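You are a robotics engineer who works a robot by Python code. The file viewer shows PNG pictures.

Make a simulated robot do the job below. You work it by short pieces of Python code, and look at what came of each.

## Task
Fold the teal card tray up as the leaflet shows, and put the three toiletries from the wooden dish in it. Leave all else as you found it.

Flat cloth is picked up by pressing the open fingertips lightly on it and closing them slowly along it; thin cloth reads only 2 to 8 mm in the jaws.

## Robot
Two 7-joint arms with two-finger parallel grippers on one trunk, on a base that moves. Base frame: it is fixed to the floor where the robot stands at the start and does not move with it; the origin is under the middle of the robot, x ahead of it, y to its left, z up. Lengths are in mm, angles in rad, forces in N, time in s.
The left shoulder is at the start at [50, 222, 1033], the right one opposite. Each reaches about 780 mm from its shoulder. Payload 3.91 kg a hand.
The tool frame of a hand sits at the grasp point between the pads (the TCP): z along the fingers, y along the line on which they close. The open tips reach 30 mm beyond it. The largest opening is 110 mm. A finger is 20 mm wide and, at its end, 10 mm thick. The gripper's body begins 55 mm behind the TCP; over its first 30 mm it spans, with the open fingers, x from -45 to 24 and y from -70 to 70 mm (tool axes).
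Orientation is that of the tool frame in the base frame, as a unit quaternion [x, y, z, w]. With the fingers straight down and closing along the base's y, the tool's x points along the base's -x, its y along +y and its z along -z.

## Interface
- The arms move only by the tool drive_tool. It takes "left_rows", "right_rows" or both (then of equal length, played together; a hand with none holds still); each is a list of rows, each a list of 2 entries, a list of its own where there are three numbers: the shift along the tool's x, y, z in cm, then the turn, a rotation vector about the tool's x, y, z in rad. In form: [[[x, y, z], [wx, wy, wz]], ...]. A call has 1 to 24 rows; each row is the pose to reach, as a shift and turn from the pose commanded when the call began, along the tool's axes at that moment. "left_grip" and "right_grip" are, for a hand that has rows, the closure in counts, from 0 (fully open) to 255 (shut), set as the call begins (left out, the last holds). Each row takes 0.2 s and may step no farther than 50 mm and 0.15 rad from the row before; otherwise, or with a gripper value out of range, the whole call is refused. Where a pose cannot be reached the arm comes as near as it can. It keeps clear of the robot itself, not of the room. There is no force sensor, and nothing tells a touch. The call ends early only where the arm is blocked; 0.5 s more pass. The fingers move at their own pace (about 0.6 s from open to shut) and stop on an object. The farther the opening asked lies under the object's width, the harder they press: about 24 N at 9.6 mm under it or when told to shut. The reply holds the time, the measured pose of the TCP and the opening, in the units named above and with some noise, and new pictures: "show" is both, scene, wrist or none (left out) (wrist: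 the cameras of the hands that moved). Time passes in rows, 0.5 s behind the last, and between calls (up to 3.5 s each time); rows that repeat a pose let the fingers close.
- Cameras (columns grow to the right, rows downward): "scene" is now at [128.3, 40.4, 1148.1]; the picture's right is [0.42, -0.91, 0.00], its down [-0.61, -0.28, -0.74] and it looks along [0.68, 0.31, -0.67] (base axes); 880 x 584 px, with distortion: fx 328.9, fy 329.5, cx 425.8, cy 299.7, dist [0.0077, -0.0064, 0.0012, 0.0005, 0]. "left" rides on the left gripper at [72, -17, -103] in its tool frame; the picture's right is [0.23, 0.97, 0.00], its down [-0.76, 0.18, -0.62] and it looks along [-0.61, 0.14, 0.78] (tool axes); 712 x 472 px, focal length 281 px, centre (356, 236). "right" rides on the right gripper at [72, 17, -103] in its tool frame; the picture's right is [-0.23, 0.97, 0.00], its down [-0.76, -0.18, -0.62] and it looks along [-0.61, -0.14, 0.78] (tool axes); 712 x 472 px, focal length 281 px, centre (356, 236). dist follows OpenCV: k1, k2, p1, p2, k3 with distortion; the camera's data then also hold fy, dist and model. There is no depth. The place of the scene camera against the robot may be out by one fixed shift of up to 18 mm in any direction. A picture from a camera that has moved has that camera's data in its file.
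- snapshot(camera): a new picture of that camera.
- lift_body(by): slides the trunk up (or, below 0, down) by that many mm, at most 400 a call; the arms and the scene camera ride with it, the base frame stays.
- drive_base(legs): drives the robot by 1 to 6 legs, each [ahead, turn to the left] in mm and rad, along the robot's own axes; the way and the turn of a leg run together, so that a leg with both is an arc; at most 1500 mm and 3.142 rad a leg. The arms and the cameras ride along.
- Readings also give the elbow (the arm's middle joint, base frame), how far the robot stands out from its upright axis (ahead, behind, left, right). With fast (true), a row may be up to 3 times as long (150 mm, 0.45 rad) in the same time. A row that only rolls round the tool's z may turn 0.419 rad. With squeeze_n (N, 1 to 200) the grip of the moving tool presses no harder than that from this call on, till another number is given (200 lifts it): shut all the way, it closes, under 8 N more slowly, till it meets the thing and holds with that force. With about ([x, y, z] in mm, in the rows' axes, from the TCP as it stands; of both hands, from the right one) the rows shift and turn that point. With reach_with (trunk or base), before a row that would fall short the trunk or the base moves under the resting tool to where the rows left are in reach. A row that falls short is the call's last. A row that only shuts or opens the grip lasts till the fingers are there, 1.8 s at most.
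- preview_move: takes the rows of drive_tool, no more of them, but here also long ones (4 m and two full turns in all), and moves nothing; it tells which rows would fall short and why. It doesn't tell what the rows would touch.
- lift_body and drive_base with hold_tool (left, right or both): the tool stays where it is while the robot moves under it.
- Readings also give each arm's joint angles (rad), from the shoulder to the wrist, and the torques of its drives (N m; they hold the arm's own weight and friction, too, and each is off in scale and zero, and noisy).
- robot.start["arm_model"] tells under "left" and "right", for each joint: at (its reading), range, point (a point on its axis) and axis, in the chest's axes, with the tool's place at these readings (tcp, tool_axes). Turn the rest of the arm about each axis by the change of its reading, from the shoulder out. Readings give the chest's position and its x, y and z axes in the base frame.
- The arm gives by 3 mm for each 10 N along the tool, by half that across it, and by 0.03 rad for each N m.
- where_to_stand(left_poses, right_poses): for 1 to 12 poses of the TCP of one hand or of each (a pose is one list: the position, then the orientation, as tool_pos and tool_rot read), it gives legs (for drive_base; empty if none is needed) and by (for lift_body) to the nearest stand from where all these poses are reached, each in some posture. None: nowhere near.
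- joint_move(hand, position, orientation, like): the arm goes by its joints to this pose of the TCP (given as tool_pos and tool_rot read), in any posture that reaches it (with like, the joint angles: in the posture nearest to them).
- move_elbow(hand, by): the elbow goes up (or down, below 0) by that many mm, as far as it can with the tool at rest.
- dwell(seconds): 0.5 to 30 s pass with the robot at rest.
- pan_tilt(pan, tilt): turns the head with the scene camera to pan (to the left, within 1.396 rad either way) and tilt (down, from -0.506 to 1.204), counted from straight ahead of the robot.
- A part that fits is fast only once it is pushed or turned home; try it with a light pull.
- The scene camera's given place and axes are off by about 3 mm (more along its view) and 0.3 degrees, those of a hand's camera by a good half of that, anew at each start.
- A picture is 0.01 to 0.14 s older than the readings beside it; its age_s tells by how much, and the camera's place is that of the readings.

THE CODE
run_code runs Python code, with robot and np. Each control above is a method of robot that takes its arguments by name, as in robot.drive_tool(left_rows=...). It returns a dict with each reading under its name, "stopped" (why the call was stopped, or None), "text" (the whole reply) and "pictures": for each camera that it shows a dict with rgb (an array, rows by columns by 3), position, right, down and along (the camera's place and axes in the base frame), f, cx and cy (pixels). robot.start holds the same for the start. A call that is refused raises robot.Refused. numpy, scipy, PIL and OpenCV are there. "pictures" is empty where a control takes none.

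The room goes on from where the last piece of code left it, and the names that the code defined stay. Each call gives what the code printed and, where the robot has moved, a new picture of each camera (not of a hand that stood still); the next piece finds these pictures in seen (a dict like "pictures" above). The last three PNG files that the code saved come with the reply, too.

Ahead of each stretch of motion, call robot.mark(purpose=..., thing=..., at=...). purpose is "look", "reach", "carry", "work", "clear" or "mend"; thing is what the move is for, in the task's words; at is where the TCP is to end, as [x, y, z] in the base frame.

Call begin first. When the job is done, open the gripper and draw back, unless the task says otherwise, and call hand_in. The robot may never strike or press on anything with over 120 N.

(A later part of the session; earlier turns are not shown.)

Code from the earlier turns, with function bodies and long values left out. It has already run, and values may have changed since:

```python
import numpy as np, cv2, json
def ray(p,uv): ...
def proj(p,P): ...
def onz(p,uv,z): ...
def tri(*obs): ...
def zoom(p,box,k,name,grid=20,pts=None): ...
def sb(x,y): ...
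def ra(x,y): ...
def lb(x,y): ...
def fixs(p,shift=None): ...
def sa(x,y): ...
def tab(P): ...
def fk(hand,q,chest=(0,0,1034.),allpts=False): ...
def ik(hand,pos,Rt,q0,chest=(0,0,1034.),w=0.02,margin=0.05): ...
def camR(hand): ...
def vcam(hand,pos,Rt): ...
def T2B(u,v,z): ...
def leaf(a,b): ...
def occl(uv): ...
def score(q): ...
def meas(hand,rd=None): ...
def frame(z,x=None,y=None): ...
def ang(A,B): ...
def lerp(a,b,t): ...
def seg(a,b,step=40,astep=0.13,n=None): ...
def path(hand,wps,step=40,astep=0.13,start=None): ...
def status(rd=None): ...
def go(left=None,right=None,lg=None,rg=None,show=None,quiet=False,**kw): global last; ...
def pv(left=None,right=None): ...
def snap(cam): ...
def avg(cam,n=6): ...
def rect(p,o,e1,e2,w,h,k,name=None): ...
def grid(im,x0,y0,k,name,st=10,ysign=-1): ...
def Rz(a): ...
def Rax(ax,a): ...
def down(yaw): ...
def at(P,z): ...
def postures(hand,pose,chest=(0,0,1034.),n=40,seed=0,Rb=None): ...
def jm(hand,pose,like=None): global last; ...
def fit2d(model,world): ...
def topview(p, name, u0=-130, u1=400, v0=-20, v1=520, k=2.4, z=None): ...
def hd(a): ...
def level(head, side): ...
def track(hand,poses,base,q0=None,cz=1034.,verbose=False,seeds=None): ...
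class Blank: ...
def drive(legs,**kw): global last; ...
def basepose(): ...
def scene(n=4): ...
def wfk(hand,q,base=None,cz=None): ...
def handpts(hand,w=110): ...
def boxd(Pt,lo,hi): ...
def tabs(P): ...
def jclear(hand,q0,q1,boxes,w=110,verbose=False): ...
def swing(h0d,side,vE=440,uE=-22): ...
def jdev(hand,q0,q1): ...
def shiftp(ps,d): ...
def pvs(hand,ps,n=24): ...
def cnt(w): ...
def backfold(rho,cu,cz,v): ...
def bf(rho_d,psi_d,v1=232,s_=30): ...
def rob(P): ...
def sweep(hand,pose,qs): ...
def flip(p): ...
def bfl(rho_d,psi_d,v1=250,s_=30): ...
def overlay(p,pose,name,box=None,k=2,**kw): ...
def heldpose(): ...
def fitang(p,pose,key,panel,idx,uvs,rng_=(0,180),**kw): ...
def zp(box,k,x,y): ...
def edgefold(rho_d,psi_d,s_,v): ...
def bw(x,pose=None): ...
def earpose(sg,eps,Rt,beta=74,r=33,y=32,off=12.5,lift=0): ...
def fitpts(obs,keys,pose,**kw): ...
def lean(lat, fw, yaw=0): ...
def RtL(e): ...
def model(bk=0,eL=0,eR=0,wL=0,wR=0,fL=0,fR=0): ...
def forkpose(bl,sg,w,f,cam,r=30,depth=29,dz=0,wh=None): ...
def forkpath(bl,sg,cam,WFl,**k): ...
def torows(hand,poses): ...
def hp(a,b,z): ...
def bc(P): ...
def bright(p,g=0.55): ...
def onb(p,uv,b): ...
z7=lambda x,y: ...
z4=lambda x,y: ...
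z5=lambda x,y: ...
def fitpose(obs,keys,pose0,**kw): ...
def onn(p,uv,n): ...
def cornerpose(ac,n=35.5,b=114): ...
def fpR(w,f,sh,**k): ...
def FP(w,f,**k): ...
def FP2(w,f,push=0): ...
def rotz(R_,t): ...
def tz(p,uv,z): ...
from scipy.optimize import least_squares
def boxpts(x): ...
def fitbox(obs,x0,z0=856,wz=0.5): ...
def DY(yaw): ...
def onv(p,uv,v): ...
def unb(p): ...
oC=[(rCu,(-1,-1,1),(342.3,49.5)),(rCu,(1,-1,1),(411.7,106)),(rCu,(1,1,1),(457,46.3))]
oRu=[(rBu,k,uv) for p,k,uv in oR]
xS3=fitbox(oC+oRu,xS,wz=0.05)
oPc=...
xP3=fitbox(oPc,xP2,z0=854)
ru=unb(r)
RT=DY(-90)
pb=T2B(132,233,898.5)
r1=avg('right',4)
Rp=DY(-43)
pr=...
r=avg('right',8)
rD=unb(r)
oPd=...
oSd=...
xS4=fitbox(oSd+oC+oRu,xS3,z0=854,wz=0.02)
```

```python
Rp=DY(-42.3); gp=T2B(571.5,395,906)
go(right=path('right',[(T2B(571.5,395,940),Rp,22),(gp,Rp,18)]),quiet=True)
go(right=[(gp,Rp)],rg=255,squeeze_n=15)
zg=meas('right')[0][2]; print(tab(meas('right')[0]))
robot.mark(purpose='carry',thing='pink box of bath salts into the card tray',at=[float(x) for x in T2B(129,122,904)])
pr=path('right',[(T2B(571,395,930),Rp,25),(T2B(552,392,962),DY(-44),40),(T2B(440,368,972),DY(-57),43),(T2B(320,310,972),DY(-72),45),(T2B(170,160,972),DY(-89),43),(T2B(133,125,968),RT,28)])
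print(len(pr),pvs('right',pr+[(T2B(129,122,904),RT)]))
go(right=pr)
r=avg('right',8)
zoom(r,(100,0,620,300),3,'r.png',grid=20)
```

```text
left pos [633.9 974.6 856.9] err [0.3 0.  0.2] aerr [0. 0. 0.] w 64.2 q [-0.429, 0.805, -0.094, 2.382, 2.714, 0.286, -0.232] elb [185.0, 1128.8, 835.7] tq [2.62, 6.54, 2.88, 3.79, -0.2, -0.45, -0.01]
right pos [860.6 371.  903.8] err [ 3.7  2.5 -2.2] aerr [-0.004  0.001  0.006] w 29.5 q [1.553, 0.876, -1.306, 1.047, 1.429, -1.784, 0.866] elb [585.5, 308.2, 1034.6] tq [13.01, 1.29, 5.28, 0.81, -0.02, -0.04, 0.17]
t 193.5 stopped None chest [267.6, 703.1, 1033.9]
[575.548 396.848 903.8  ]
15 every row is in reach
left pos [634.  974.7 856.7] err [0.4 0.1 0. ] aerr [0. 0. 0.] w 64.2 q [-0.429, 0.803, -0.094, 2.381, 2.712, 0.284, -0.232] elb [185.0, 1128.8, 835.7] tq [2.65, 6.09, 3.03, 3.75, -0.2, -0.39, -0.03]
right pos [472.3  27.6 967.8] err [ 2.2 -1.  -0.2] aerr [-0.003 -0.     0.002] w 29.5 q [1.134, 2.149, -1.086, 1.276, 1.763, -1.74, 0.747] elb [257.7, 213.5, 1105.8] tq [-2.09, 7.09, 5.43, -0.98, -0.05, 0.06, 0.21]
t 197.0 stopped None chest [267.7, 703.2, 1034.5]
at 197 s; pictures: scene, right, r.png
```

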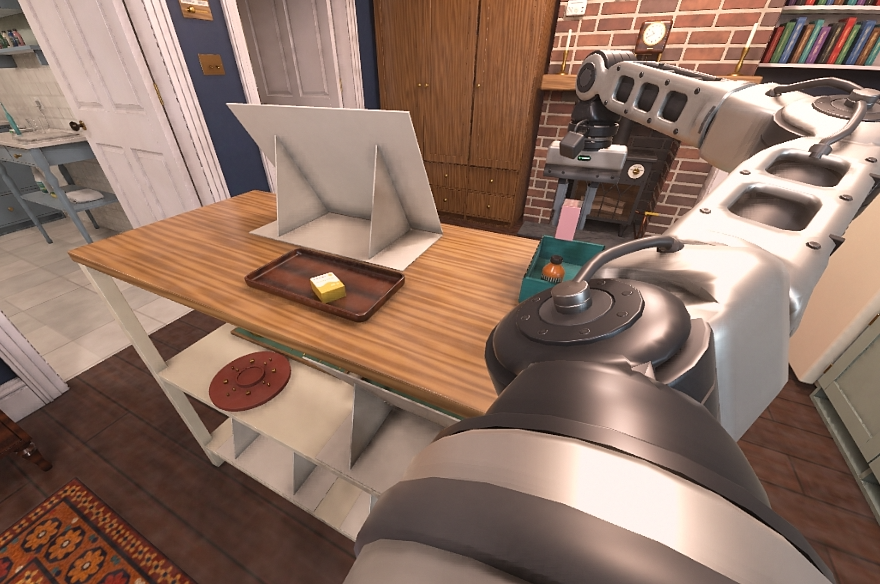

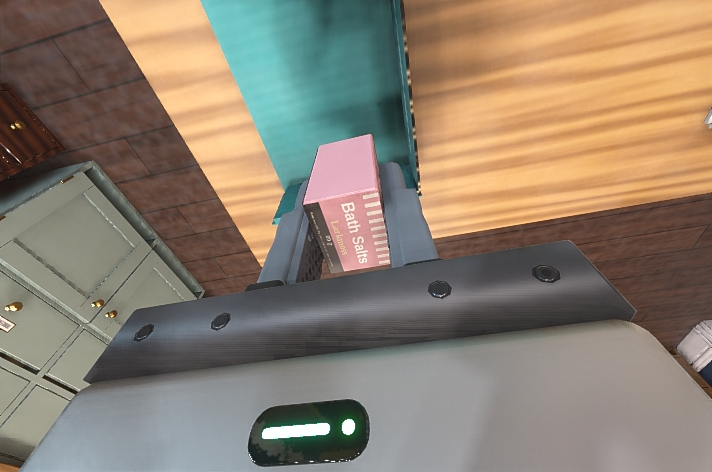

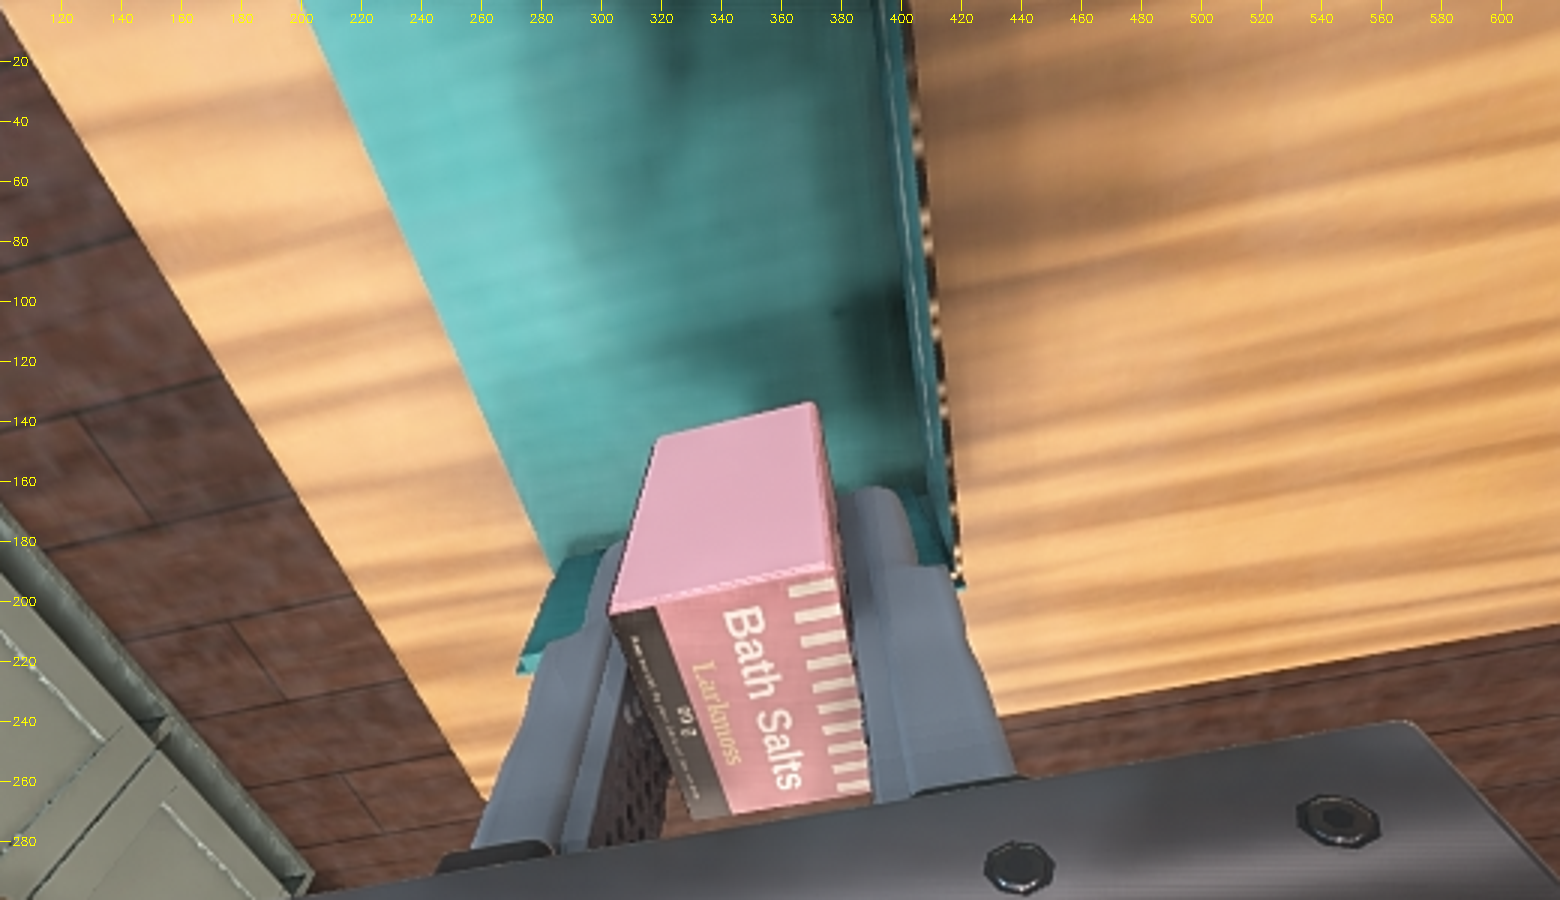

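```python
ru=unb(r)
for nm,uv,z in [('Rtop front',(272,223.5),899),('Rtop back',(421,195),899),('Rflap foot',(287,186),853),('backtop',(406,40),898),('front edge',(220,45),852)]:
    print(nm,tab(onz(ru,uv,z)).round(1))
oh=[(ru,(-1,-1,1),(302.3,204)),(ru,(-1,1,1),(376.5,188)),(ru,(1,-1,1),(330.5,272.5)),(ru,(-1,-1,0),(318,145.5)),(ru,(-1,1,0),(371.5,133.5))]
def f(x):
    Bx=boxpts([x[0],x[1],x[2],40,29.8,59.5,x[3]]); return np.concatenate([proj(p,Bx[k])[0]-uv for p,k,uv in oh])
z_=least_squares(f,[133,125,-1.57,918]);print(z_.x.round(2),np.abs(z_.fun).max().round(1),tab(meas('right')[0]).round(1))
```

```text
Rtop front [ 67.1  87.3 899. ]
Rtop back [178.5  86.9 899. ]
Rflap foot [ 72.4  92.8 853. ]
backtop [178.1 178.3 898. ]
front edge [ 67.4 198.  852. ]
[137.07 122.84  -1.57 917.01] 1.5 [135.  123.7 967.8]
at 197 s; pictures: none, as the robot has not moved
```

```python
pb=T2B(131,122.5,901.8)
go(right=path('right',[(T2B(131,122.5,942),RT,26),(T2B(131,122.5,911),RT,18),(pb,RT,6)]))
robot.mark(purpose='clear',thing='pink box of bath salts',at=[float(x) for x in T2B(131,123,960)])
go(right=[(pb,RT)],rg=cnt(44),squeeze_n=200,quiet=True)
r1=avg('right',4)
Rs=DY(-29.7)
pr1=path('right',[(T2B(131,122.5,930),RT,30),(T2B(133,124,962),RT,34)])
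pr2=path('right',[(T2B(170,152,974),DY(-86),48),(T2B(320,312,970),DY(-58),45),(T2B(430,378,950),DY(-36),42),(T2B(466,388,930),Rs,25)],start=pr1[-1])
print(len(pr1),len(pr2),pvs('right',pr1+pr2+[(T2B(473,386,888),Rs)]))
robot.mark(purpose='reach',thing='yellow soap box',at=[float(x) for x in T2B(473,386,888)])
go(right=pr1+pr2[:1],quiet=True)
go(right=pr2[1:],rg=cnt(58))
r=avg('right',8); s=scene(6)
zoom(r,(220,40,560,300),4,'r.png',grid=20)
zoom(r1,(100,0,620,300),2.5,'r1.png',grid=20)
```

```text
left pos [634.  974.6 856.9] err [0.4 0.  0.2] aerr [0. 0. 0.] w 64.2 q [-0.429, 0.803, -0.094, 2.381, 2.712, 0.284, -0.232] elb [185.0, 1128.8, 835.7] tq [2.73, 6.6, 2.92, 3.64, -0.21, -0.47, -0.03]
right pos [471.3  24.9 901.1] err [ 2.8 -0.9 -0.7] aerr [-0.004 -0.002  0.002] w 29.5 q [1.227, 2.152, -1.33, 1.34, 1.763, -1.562, 0.757] elb [251.7, 213.3, 1087.6] tq [-2.02, 5.11, 5.98, -1.43, 0.04, -0.05, 0.13]
t 198.5 stopped None chest [267.6, 703.0, 1034.5]
2 12 every row is in reach
left pos [633.8 974.6 857.1] err [0.2 0.  0.4] aerr [0. 0. 0.] w 64.2 q [-0.428, 0.815, -0.096, 2.386, 2.702, 0.293, -0.211] elb [186.6, 1133.7, 837.2] tq [2.71, 6.27, 2.97, 3.74, -0.25, -0.53, -0.07]
right pos [752.3 343.8 928.7] err [-1.8 -0.1 -1.3] aerr [ 0.  0. -0.] w 57.7 q [1.318, 1.216, -0.955, 1.593, 1.487, -1.95, 0.833] elb [503.4, 236.2, 1012.8] tq [9.68, 2.01, 5.87, 0.0, -0.08, -0.16, 0.11]
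t 203.1 stopped None chest [267.0, 704.1, 1032.3]
at 203 s; pictures: scene, right, r.png, r1.png
```

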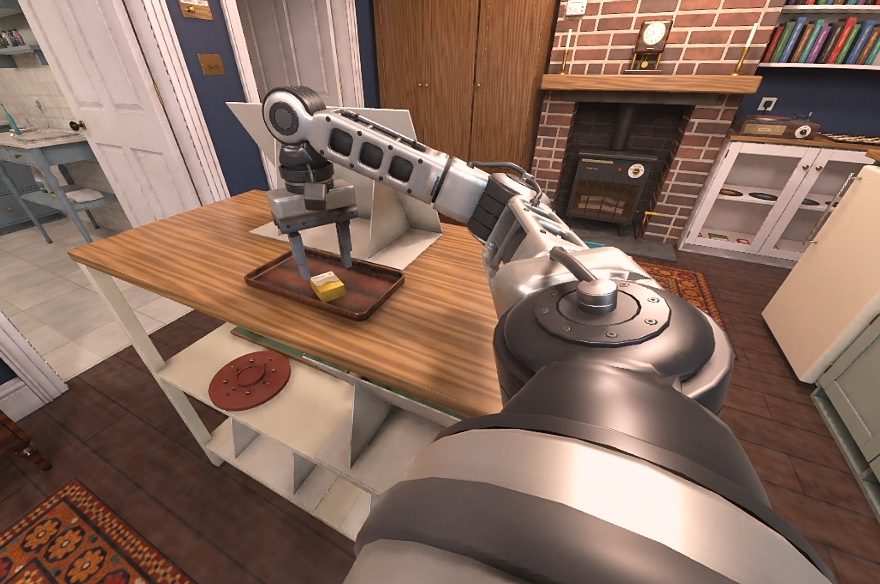

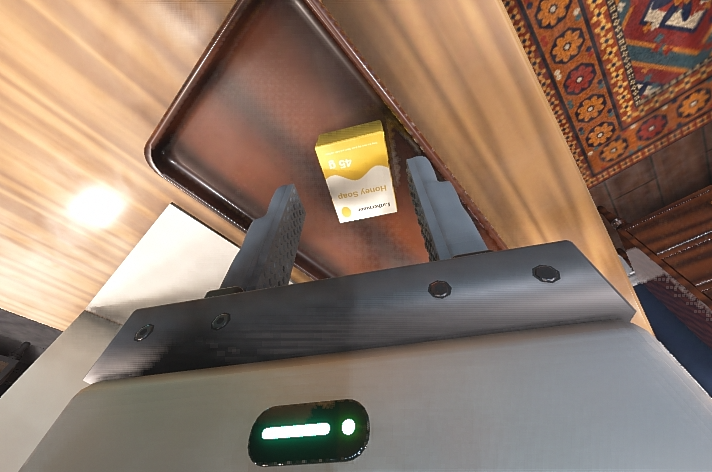

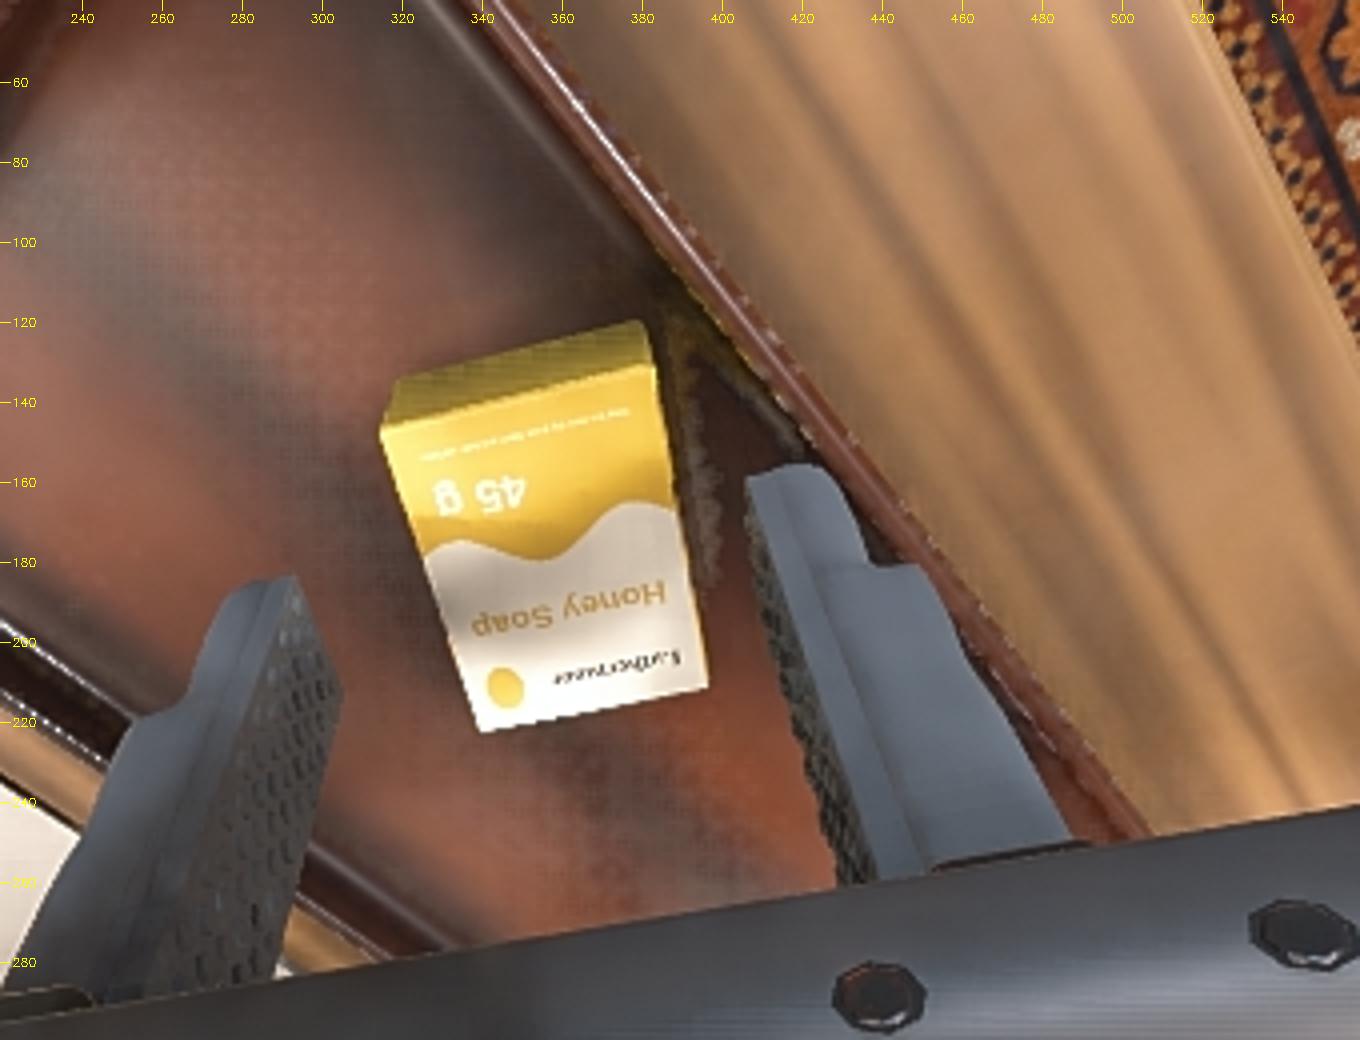

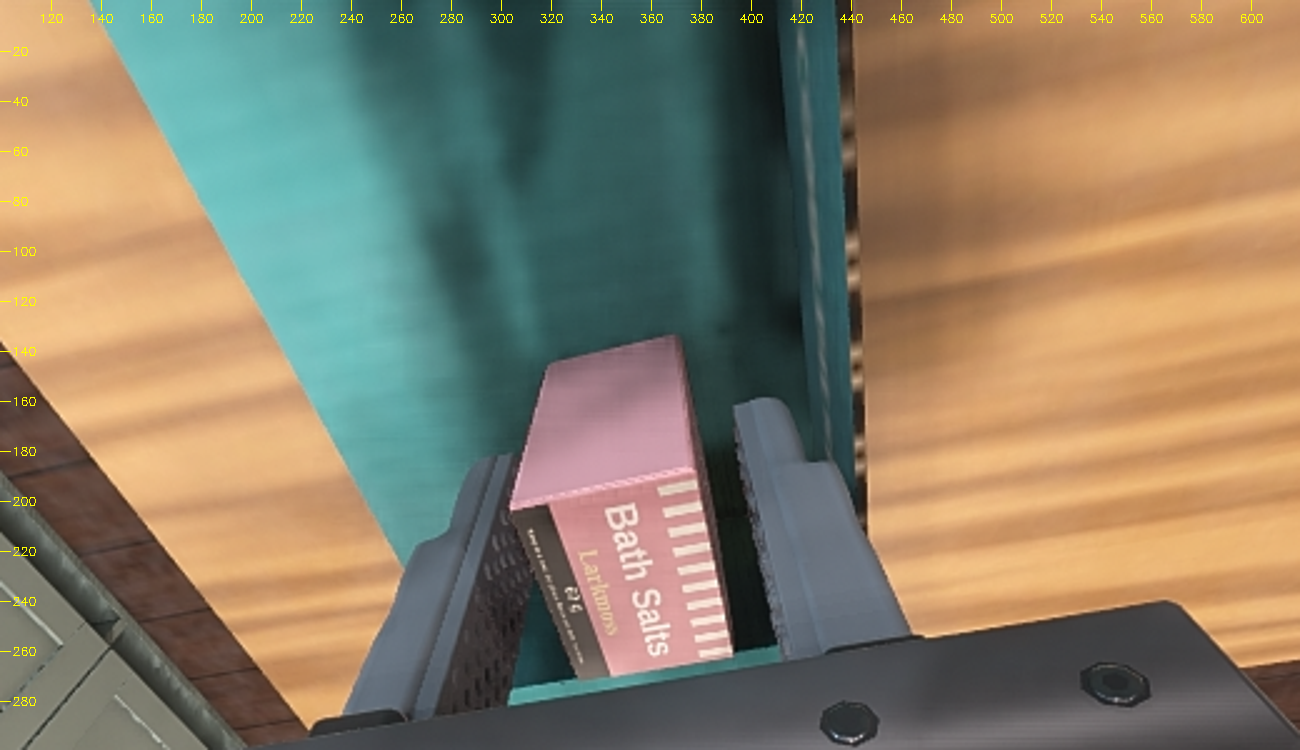

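```python
rE=unb(r)
oSe=[(rE,(-1,-1,1),(314.3,146.3)),(rE,(-1,1,1),(383.5,130.3)),(rE,(1,1,1),(396.7,211)),(rE,(1,-1,1),(339.7,222.5)),(rE,(-1,-1,0),(318.5,134.5)),(rE,(-1,1,0),(380,119.3))]
xS5=fitbox(oSe,xS4,z0=854.5)
for uv in [(418,146),(455,190),(500,245)]: print('rim inner',[tab(onz(rE,uv,z)).round(1) for z in (862,868)])
e1=np.array([np.cos(xS5[2]),np.sin(xS5[2])]);e2=np.array([-e1[1],e1[0]])
for w in (58,50):
    print(w,[(xS5[:2]+3*e1+(w/2+10)*e2+k*10*e1).round(1) for k in(-1,1)])
```

```text
[475.2 386.4 -29.5  54.4  39.3  20.2 854.5] 0.44
rim inner [array([487.1, 424.7, 862. ]), array([484.4, 425.2, 868. ])]
rim inner [array([529.6, 425.6, 862. ]), array([525.5, 426.1, 868. ])]
rim inner [array([597.5, 426.4, 862. ]), array([591. , 426.9, 868. ])]
58 [array([488.3, 423.8]), array([505.7, 413.9])]
50 [array([486.3, 420.3]), array([503.8, 410.4])]
at 203 s; pictures: none, as the robot has not moved
```

```python
Rs=DY(-29.5); c=xS5[:2]+4*e1-0.7*e2
go(right=path('right',[(T2B(c[0],c[1],912),Rs,14)]),rg=cnt(48),quiet=True)
d=tab(meas('right')[0])[:2]-c; print(d)
c2=c-d
gs=T2B(c2[0],c2[1],891.5)
go(right=path('right',[(gs,Rs,11)]),quiet=True); print(tab(meas('right')[0]),c)
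go(right=[(gs,Rs)],rg=255,squeeze_n=15)
zg=meas('right')[0][2]
robot.mark(purpose='carry',thing='yellow soap box into the card tray',at=[float(x) for x in T2B(122,176,889)])
pr=path('right',[(T2B(c2[0],c2[1]-1,915),Rs,24),(T2B(455,376,945),DY(-33),38),(T2B(330,300,962),DY(-58),43),(T2B(200,196,964),DY(-83),43),(T2B(150,178,962),DY(-89),30),(T2B(124,176,958),RT,27)])
print(len(pr),pvs('right',pr+[(T2B(122,176,889),RT)]))
```

```text
[0.412 0.456]
[479.536 383.507 889.3  ] [478.338 383.794]
left pos [634.  974.6 856.9] err [0.4 0.  0.2] aerr [0. 0. 0.] w 64.2 q [-0.428, 0.815, -0.096, 2.386, 2.702, 0.291, -0.213] elb [186.1, 1130.8, 838.0] tq [2.64, 6.81, 3.08, 3.79, -0.22, -0.46, -0.03]
right pos [768.8 342.6 891.9] err [2.2 1.3 0.4] aerr [-0.001  0.004  0.004] w 39.3 q [1.246, 1.192, -0.979, 1.541, 1.44, -1.859, 0.785] elb [512.3, 242.0, 1001.3] tq [9.34, 3.29, 6.1, 0.49, 0.05, -0.03, 0.16]
t 205.7 stopped None chest [267.1, 704.1, 1032.4]
14 every row is in reach
at 206 s; pictures: scene, right
```

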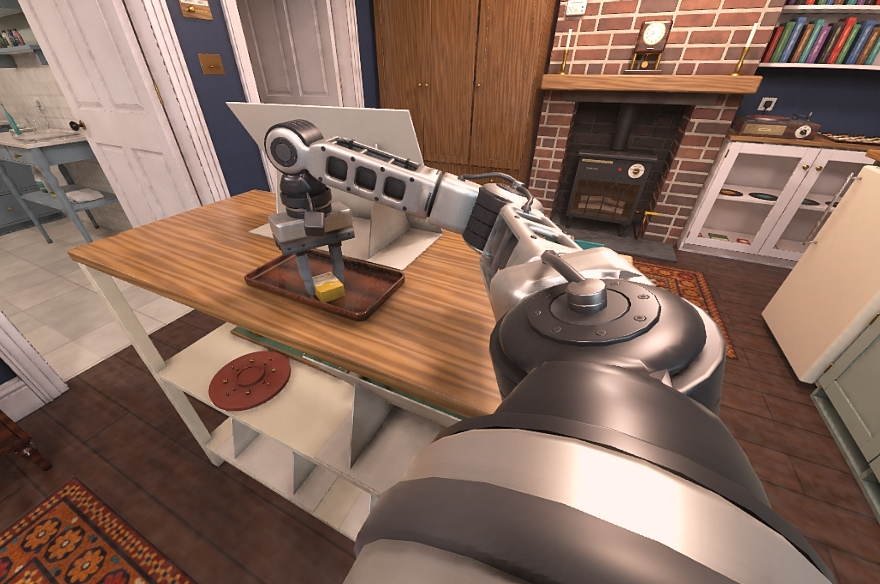

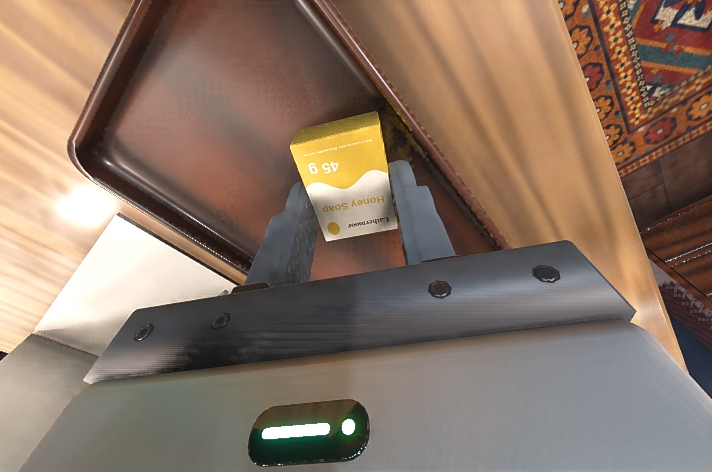

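```python
go(right=pr)
r=avg('right',8)
zoom(r,(100,0,620,300),3,'r.png',grid=20)
```

```text
left pos [634.1 974.6 856.8] err [0.5 0.  0.1] aerr [0. 0. 0.] w 64.2 q [-0.431, 0.803, -0.098, 2.375, 2.691, 0.279, -0.215] elb [184.8, 1133.3, 839.7] tq [2.95, 6.84, 2.99, 3.88, -0.21, -0.42, -0.06]
right pos [452.4  75.4 959.4] err [-0.2 -1.9  1.4] aerr [-0.003  0.003  0.001] w 39.3 q [1.236, 2.295, -1.169, 1.581, 1.791, -1.712, 0.892] elb [217.1, 235.0, 1105.3] tq [-3.08, 5.19, 5.94, -0.9, -0.06, 0.06, 0.18]
t 209.0 stopped None chest [267.1, 703.9, 1036.9]
at 209 s; pictures: scene, right, r.png
```

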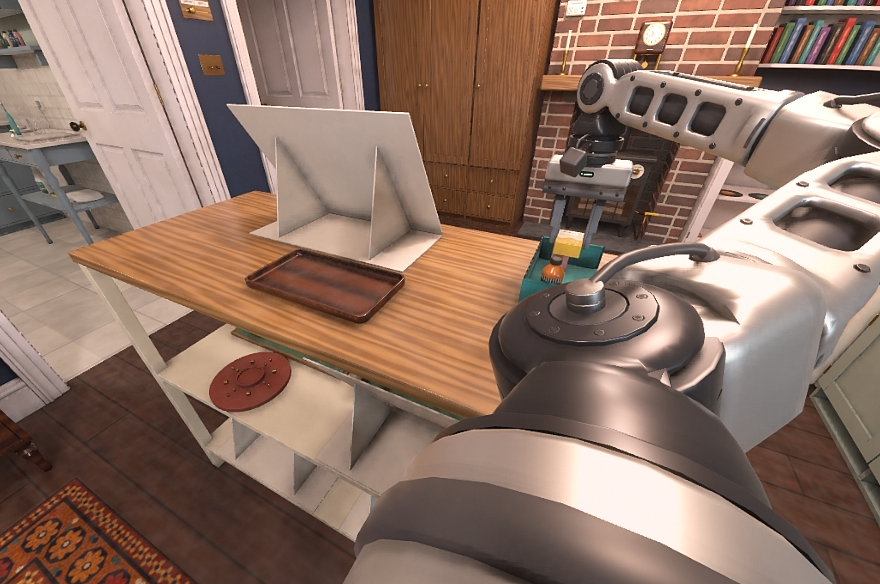

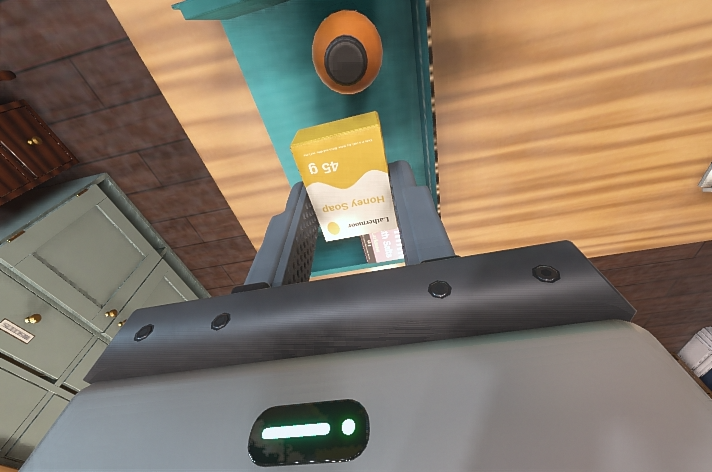

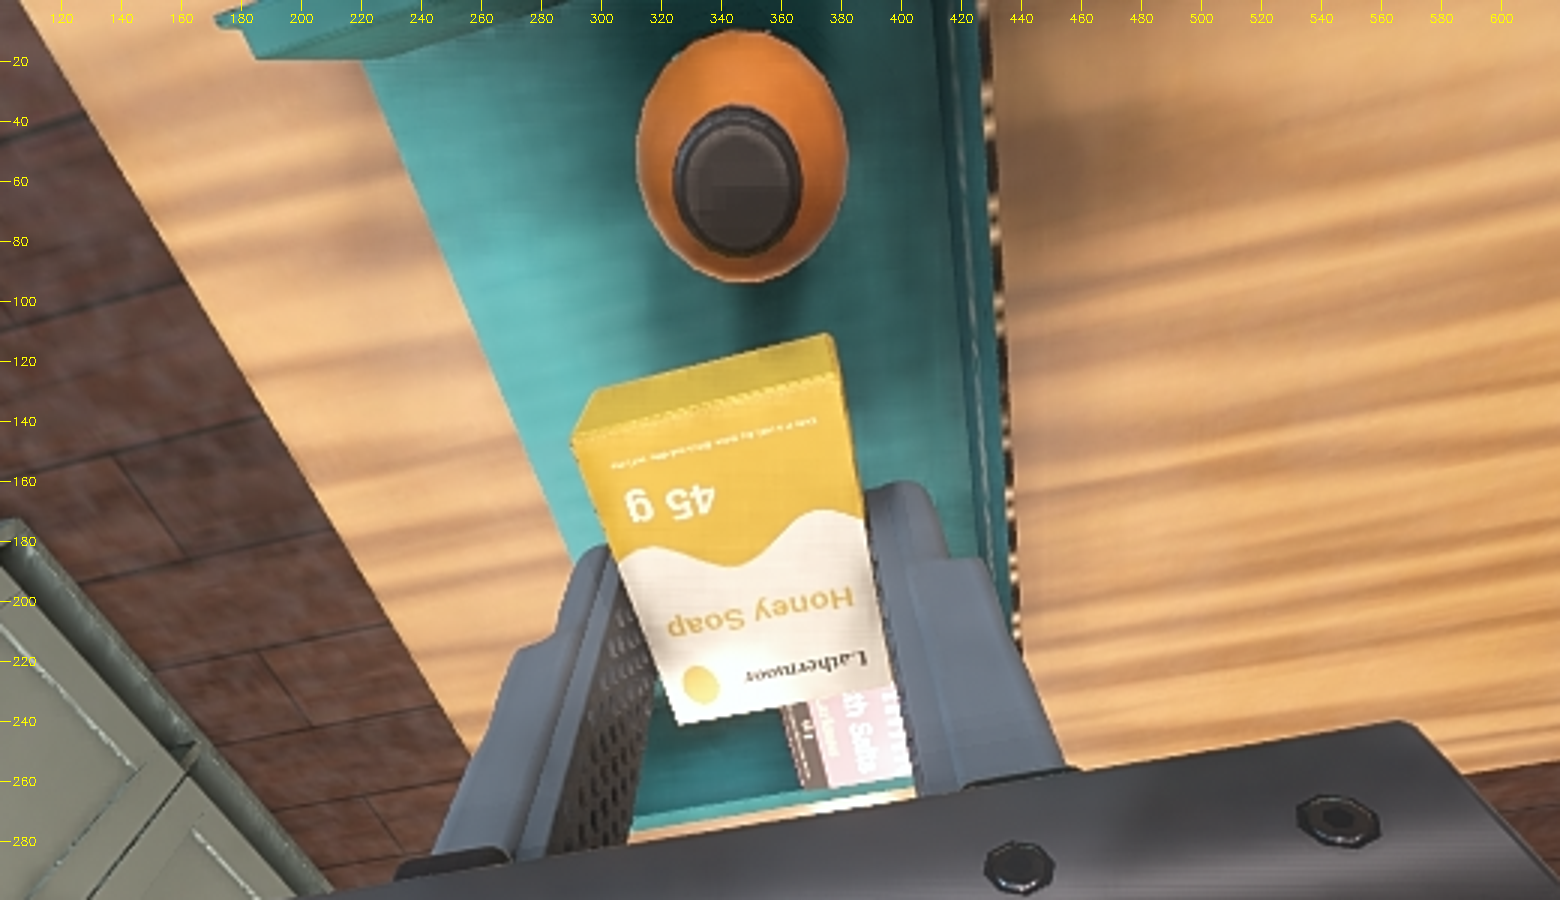

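```python
ru=unb(r)
print('cap',tab(onz(ru,(345,62.5),926)).round(1),'bottle edge',tab(onz(ru,(349,93.5),900)).round(1),tab(onz(ru,(349,93.5),853)).round(1),'pink far top',tab(onz(ru,(368,263),912)).round(1))
oh=[(ru,(-1,-1,1),(290,147.5)),(ru,(-1,1,1),(379,123)),(ru,(1,-1,1),(326,241.5)),(ru,(-1,-1,0),(297.5,129.5)),(ru,(-1,1,0),(376,110.5))]
def f(x):
    Bx=boxpts([x[0],x[1],x[2],54.4,39.3,20.2,x[3]]); return np.concatenate([proj(p,Bx[k])[0]-uv for p,k,uv in oh])
z_=least_squares(f,[124,180,-1.57,921]);print(z_.x.round(2),np.abs(z_.fun).max().round(1),tab(meas('right')[0]).round(1))
```

```text
cap [136.  232.6 926. ] bottle edge [133.3 215.9 900. ] [130.3 206.5 853. ] pink far top [121.  105.5 912. ]
[125.96 182.93  -1.56 921.26] 1.2 [123.4 174.1 959.4]
at 209 s; pictures: none, as the robot has not moved
```

```python
pb=T2B(121,172.3,889.3)
go(right=path('right',[(T2B(121,172.3,935),RT,24),(T2B(121,172.3,899),RT,18),(pb,RT,6)]))
robot.mark(purpose='clear',thing='yellow soap box and card tray',at=[float(x) for x in T2B(120,215,1010)])
go(right=[(pb,RT)],rg=cnt(54),squeeze_n=200,quiet=True)
pr=path('right',[(T2B(121,172.3,925),RT,36),(T2B(121,174,965),RT,40),(T2B(120,205,1015),RT,32)])
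print(pvs('right',pr))
go(right=pr)
r=avg('right',8); s=scene(8)
zoom(r,(160,40,560,300),3.8,'r.png',grid=20)
zoom(s,(490,170,650,320),6,'s.png',grid=10)
```

```text
left pos [634.  974.6 856.9] err [0.4 0.  0.2] aerr [0. 0. 0.] w 64.2 q [-0.431, 0.803, -0.098, 2.375, 2.691, 0.279, -0.215] elb [184.8, 1133.3, 839.7] tq [2.61, 6.35, 2.94, 3.86, -0.22, -0.45, -0.02]
right pos [451.8  73.5 891.6] err [1.5 0.3 2.3] aerr [-0.003  0.003  0.001] w 39.3 q [1.302, 2.293, -1.396, 1.625, 1.742, -1.534, 0.89] elb [211.3, 231.3, 1088.2] tq [-2.88, 4.21, 6.01, -0.67, -0.05, 0.03, 0.17]
t 210.4 stopped None chest [267.0, 703.8, 1036.9]
every row is in reach
left pos [634.  974.6 857. ] err [0.4 0.  0.3] aerr [0. 0. 0.] w 64.2 q [-0.429, 0.806, -0.098, 2.379, 2.695, 0.284, -0.215] elb [182.8, 1130.0, 838.8] tq [2.77, 7.34, 3.05, 3.65, -0.2, -0.51, -0.03]
right pos [ 447.1  104.4 1014.9] err [ 3.3 -0.9 -0.1] aerr [-0.003  0.003  0.001] w 54.4 q [1.176, 2.342, -0.977, 1.623, 1.864, -1.848, 0.949] elb [208.6, 244.2, 1119.1] tq [-3.25, 4.55, 5.46, -1.41, 0.09, -0.05, 0.11]
t 212.4 stopped None chest [267.4, 702.6, 1034.8]
at 212 s; pictures: scene, right, r.png, s.png
```

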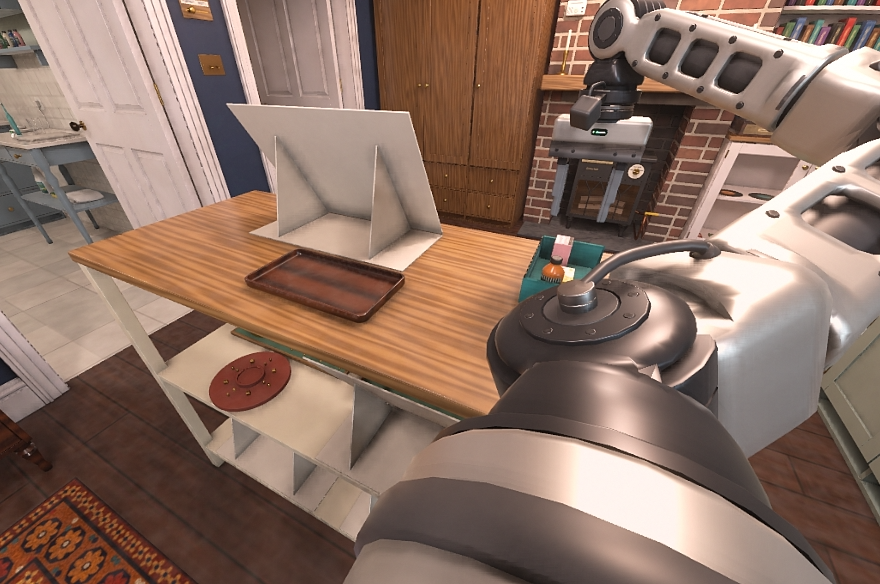

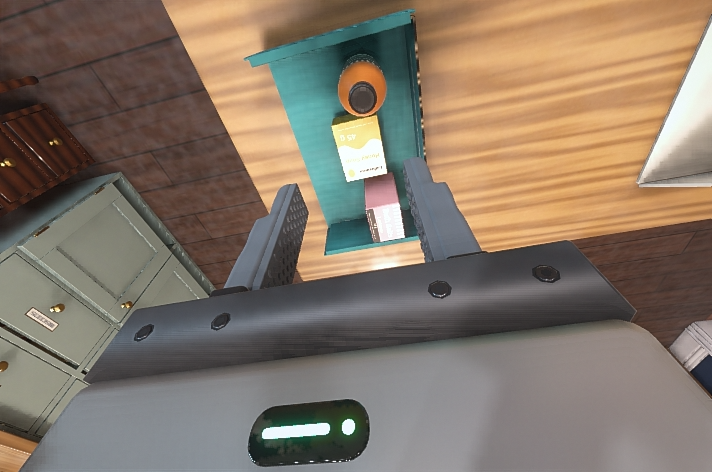

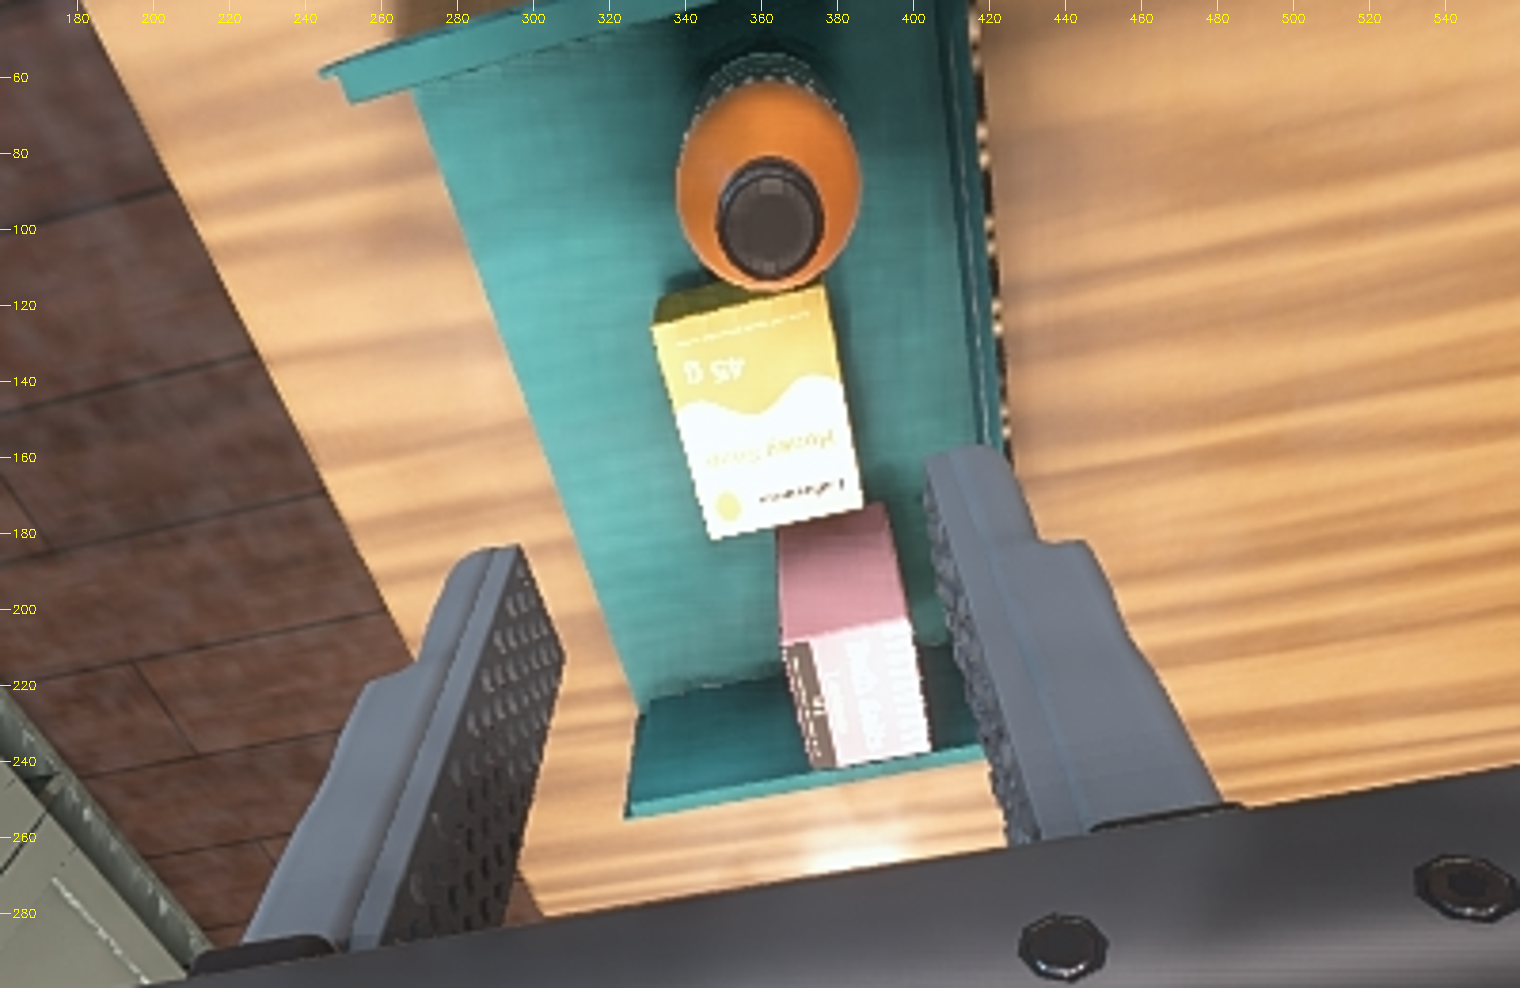

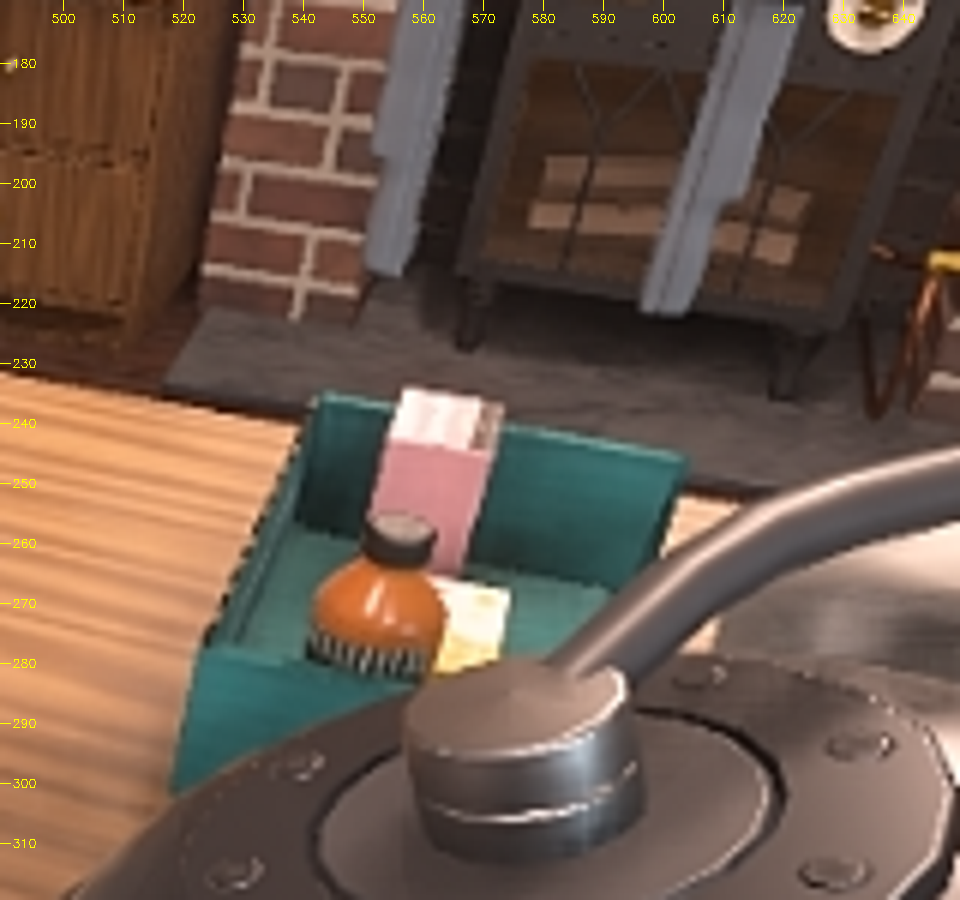

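```python
pr=path('right',[(T2B(230,300,1030),DY(-90),40)])
print(pvs('right',pr))
robot.mark(purpose='clear',thing='filled card tray',at=[float(x) for x in pr[-1][0]])
go(right=pr,rg=0)
r=avg('right',8); s=scene(8)
zoom(r,(100,80,420,320),4.5,'r.png',grid=20)
zoom(s,(220,90,660,340),3.5,'s.png',grid=20)
```

```text
every row is in reach
left pos [634.  974.6 856.9] err [0.4 0.  0.2] aerr [0. 0. 0.] w 64.2 q [-0.429, 0.81, -0.098, 2.381, 2.697, 0.286, -0.213] elb [185.1, 1132.7, 837.9] tq [2.52, 6.97, 3.01, 3.78, -0.23, -0.44, -0.03]
right pos [ 542.5  217.9 1029.5] err [ 6.2  0.5 -0.5] aerr [-0.004 -0.002 -0.   ] w 109.9 q [0.871, 2.251, -0.658, 1.866, 2.07, -1.74, 1.403] elb [261.5, 237.7, 1160.7] tq [-0.71, 6.78, 5.59, -2.8, 0.0, -0.05, 0.14]
t 214.2 stopped None chest [266.7, 702.3, 1034.5]
at 214 s; pictures: scene, right, r.png, s.png
```

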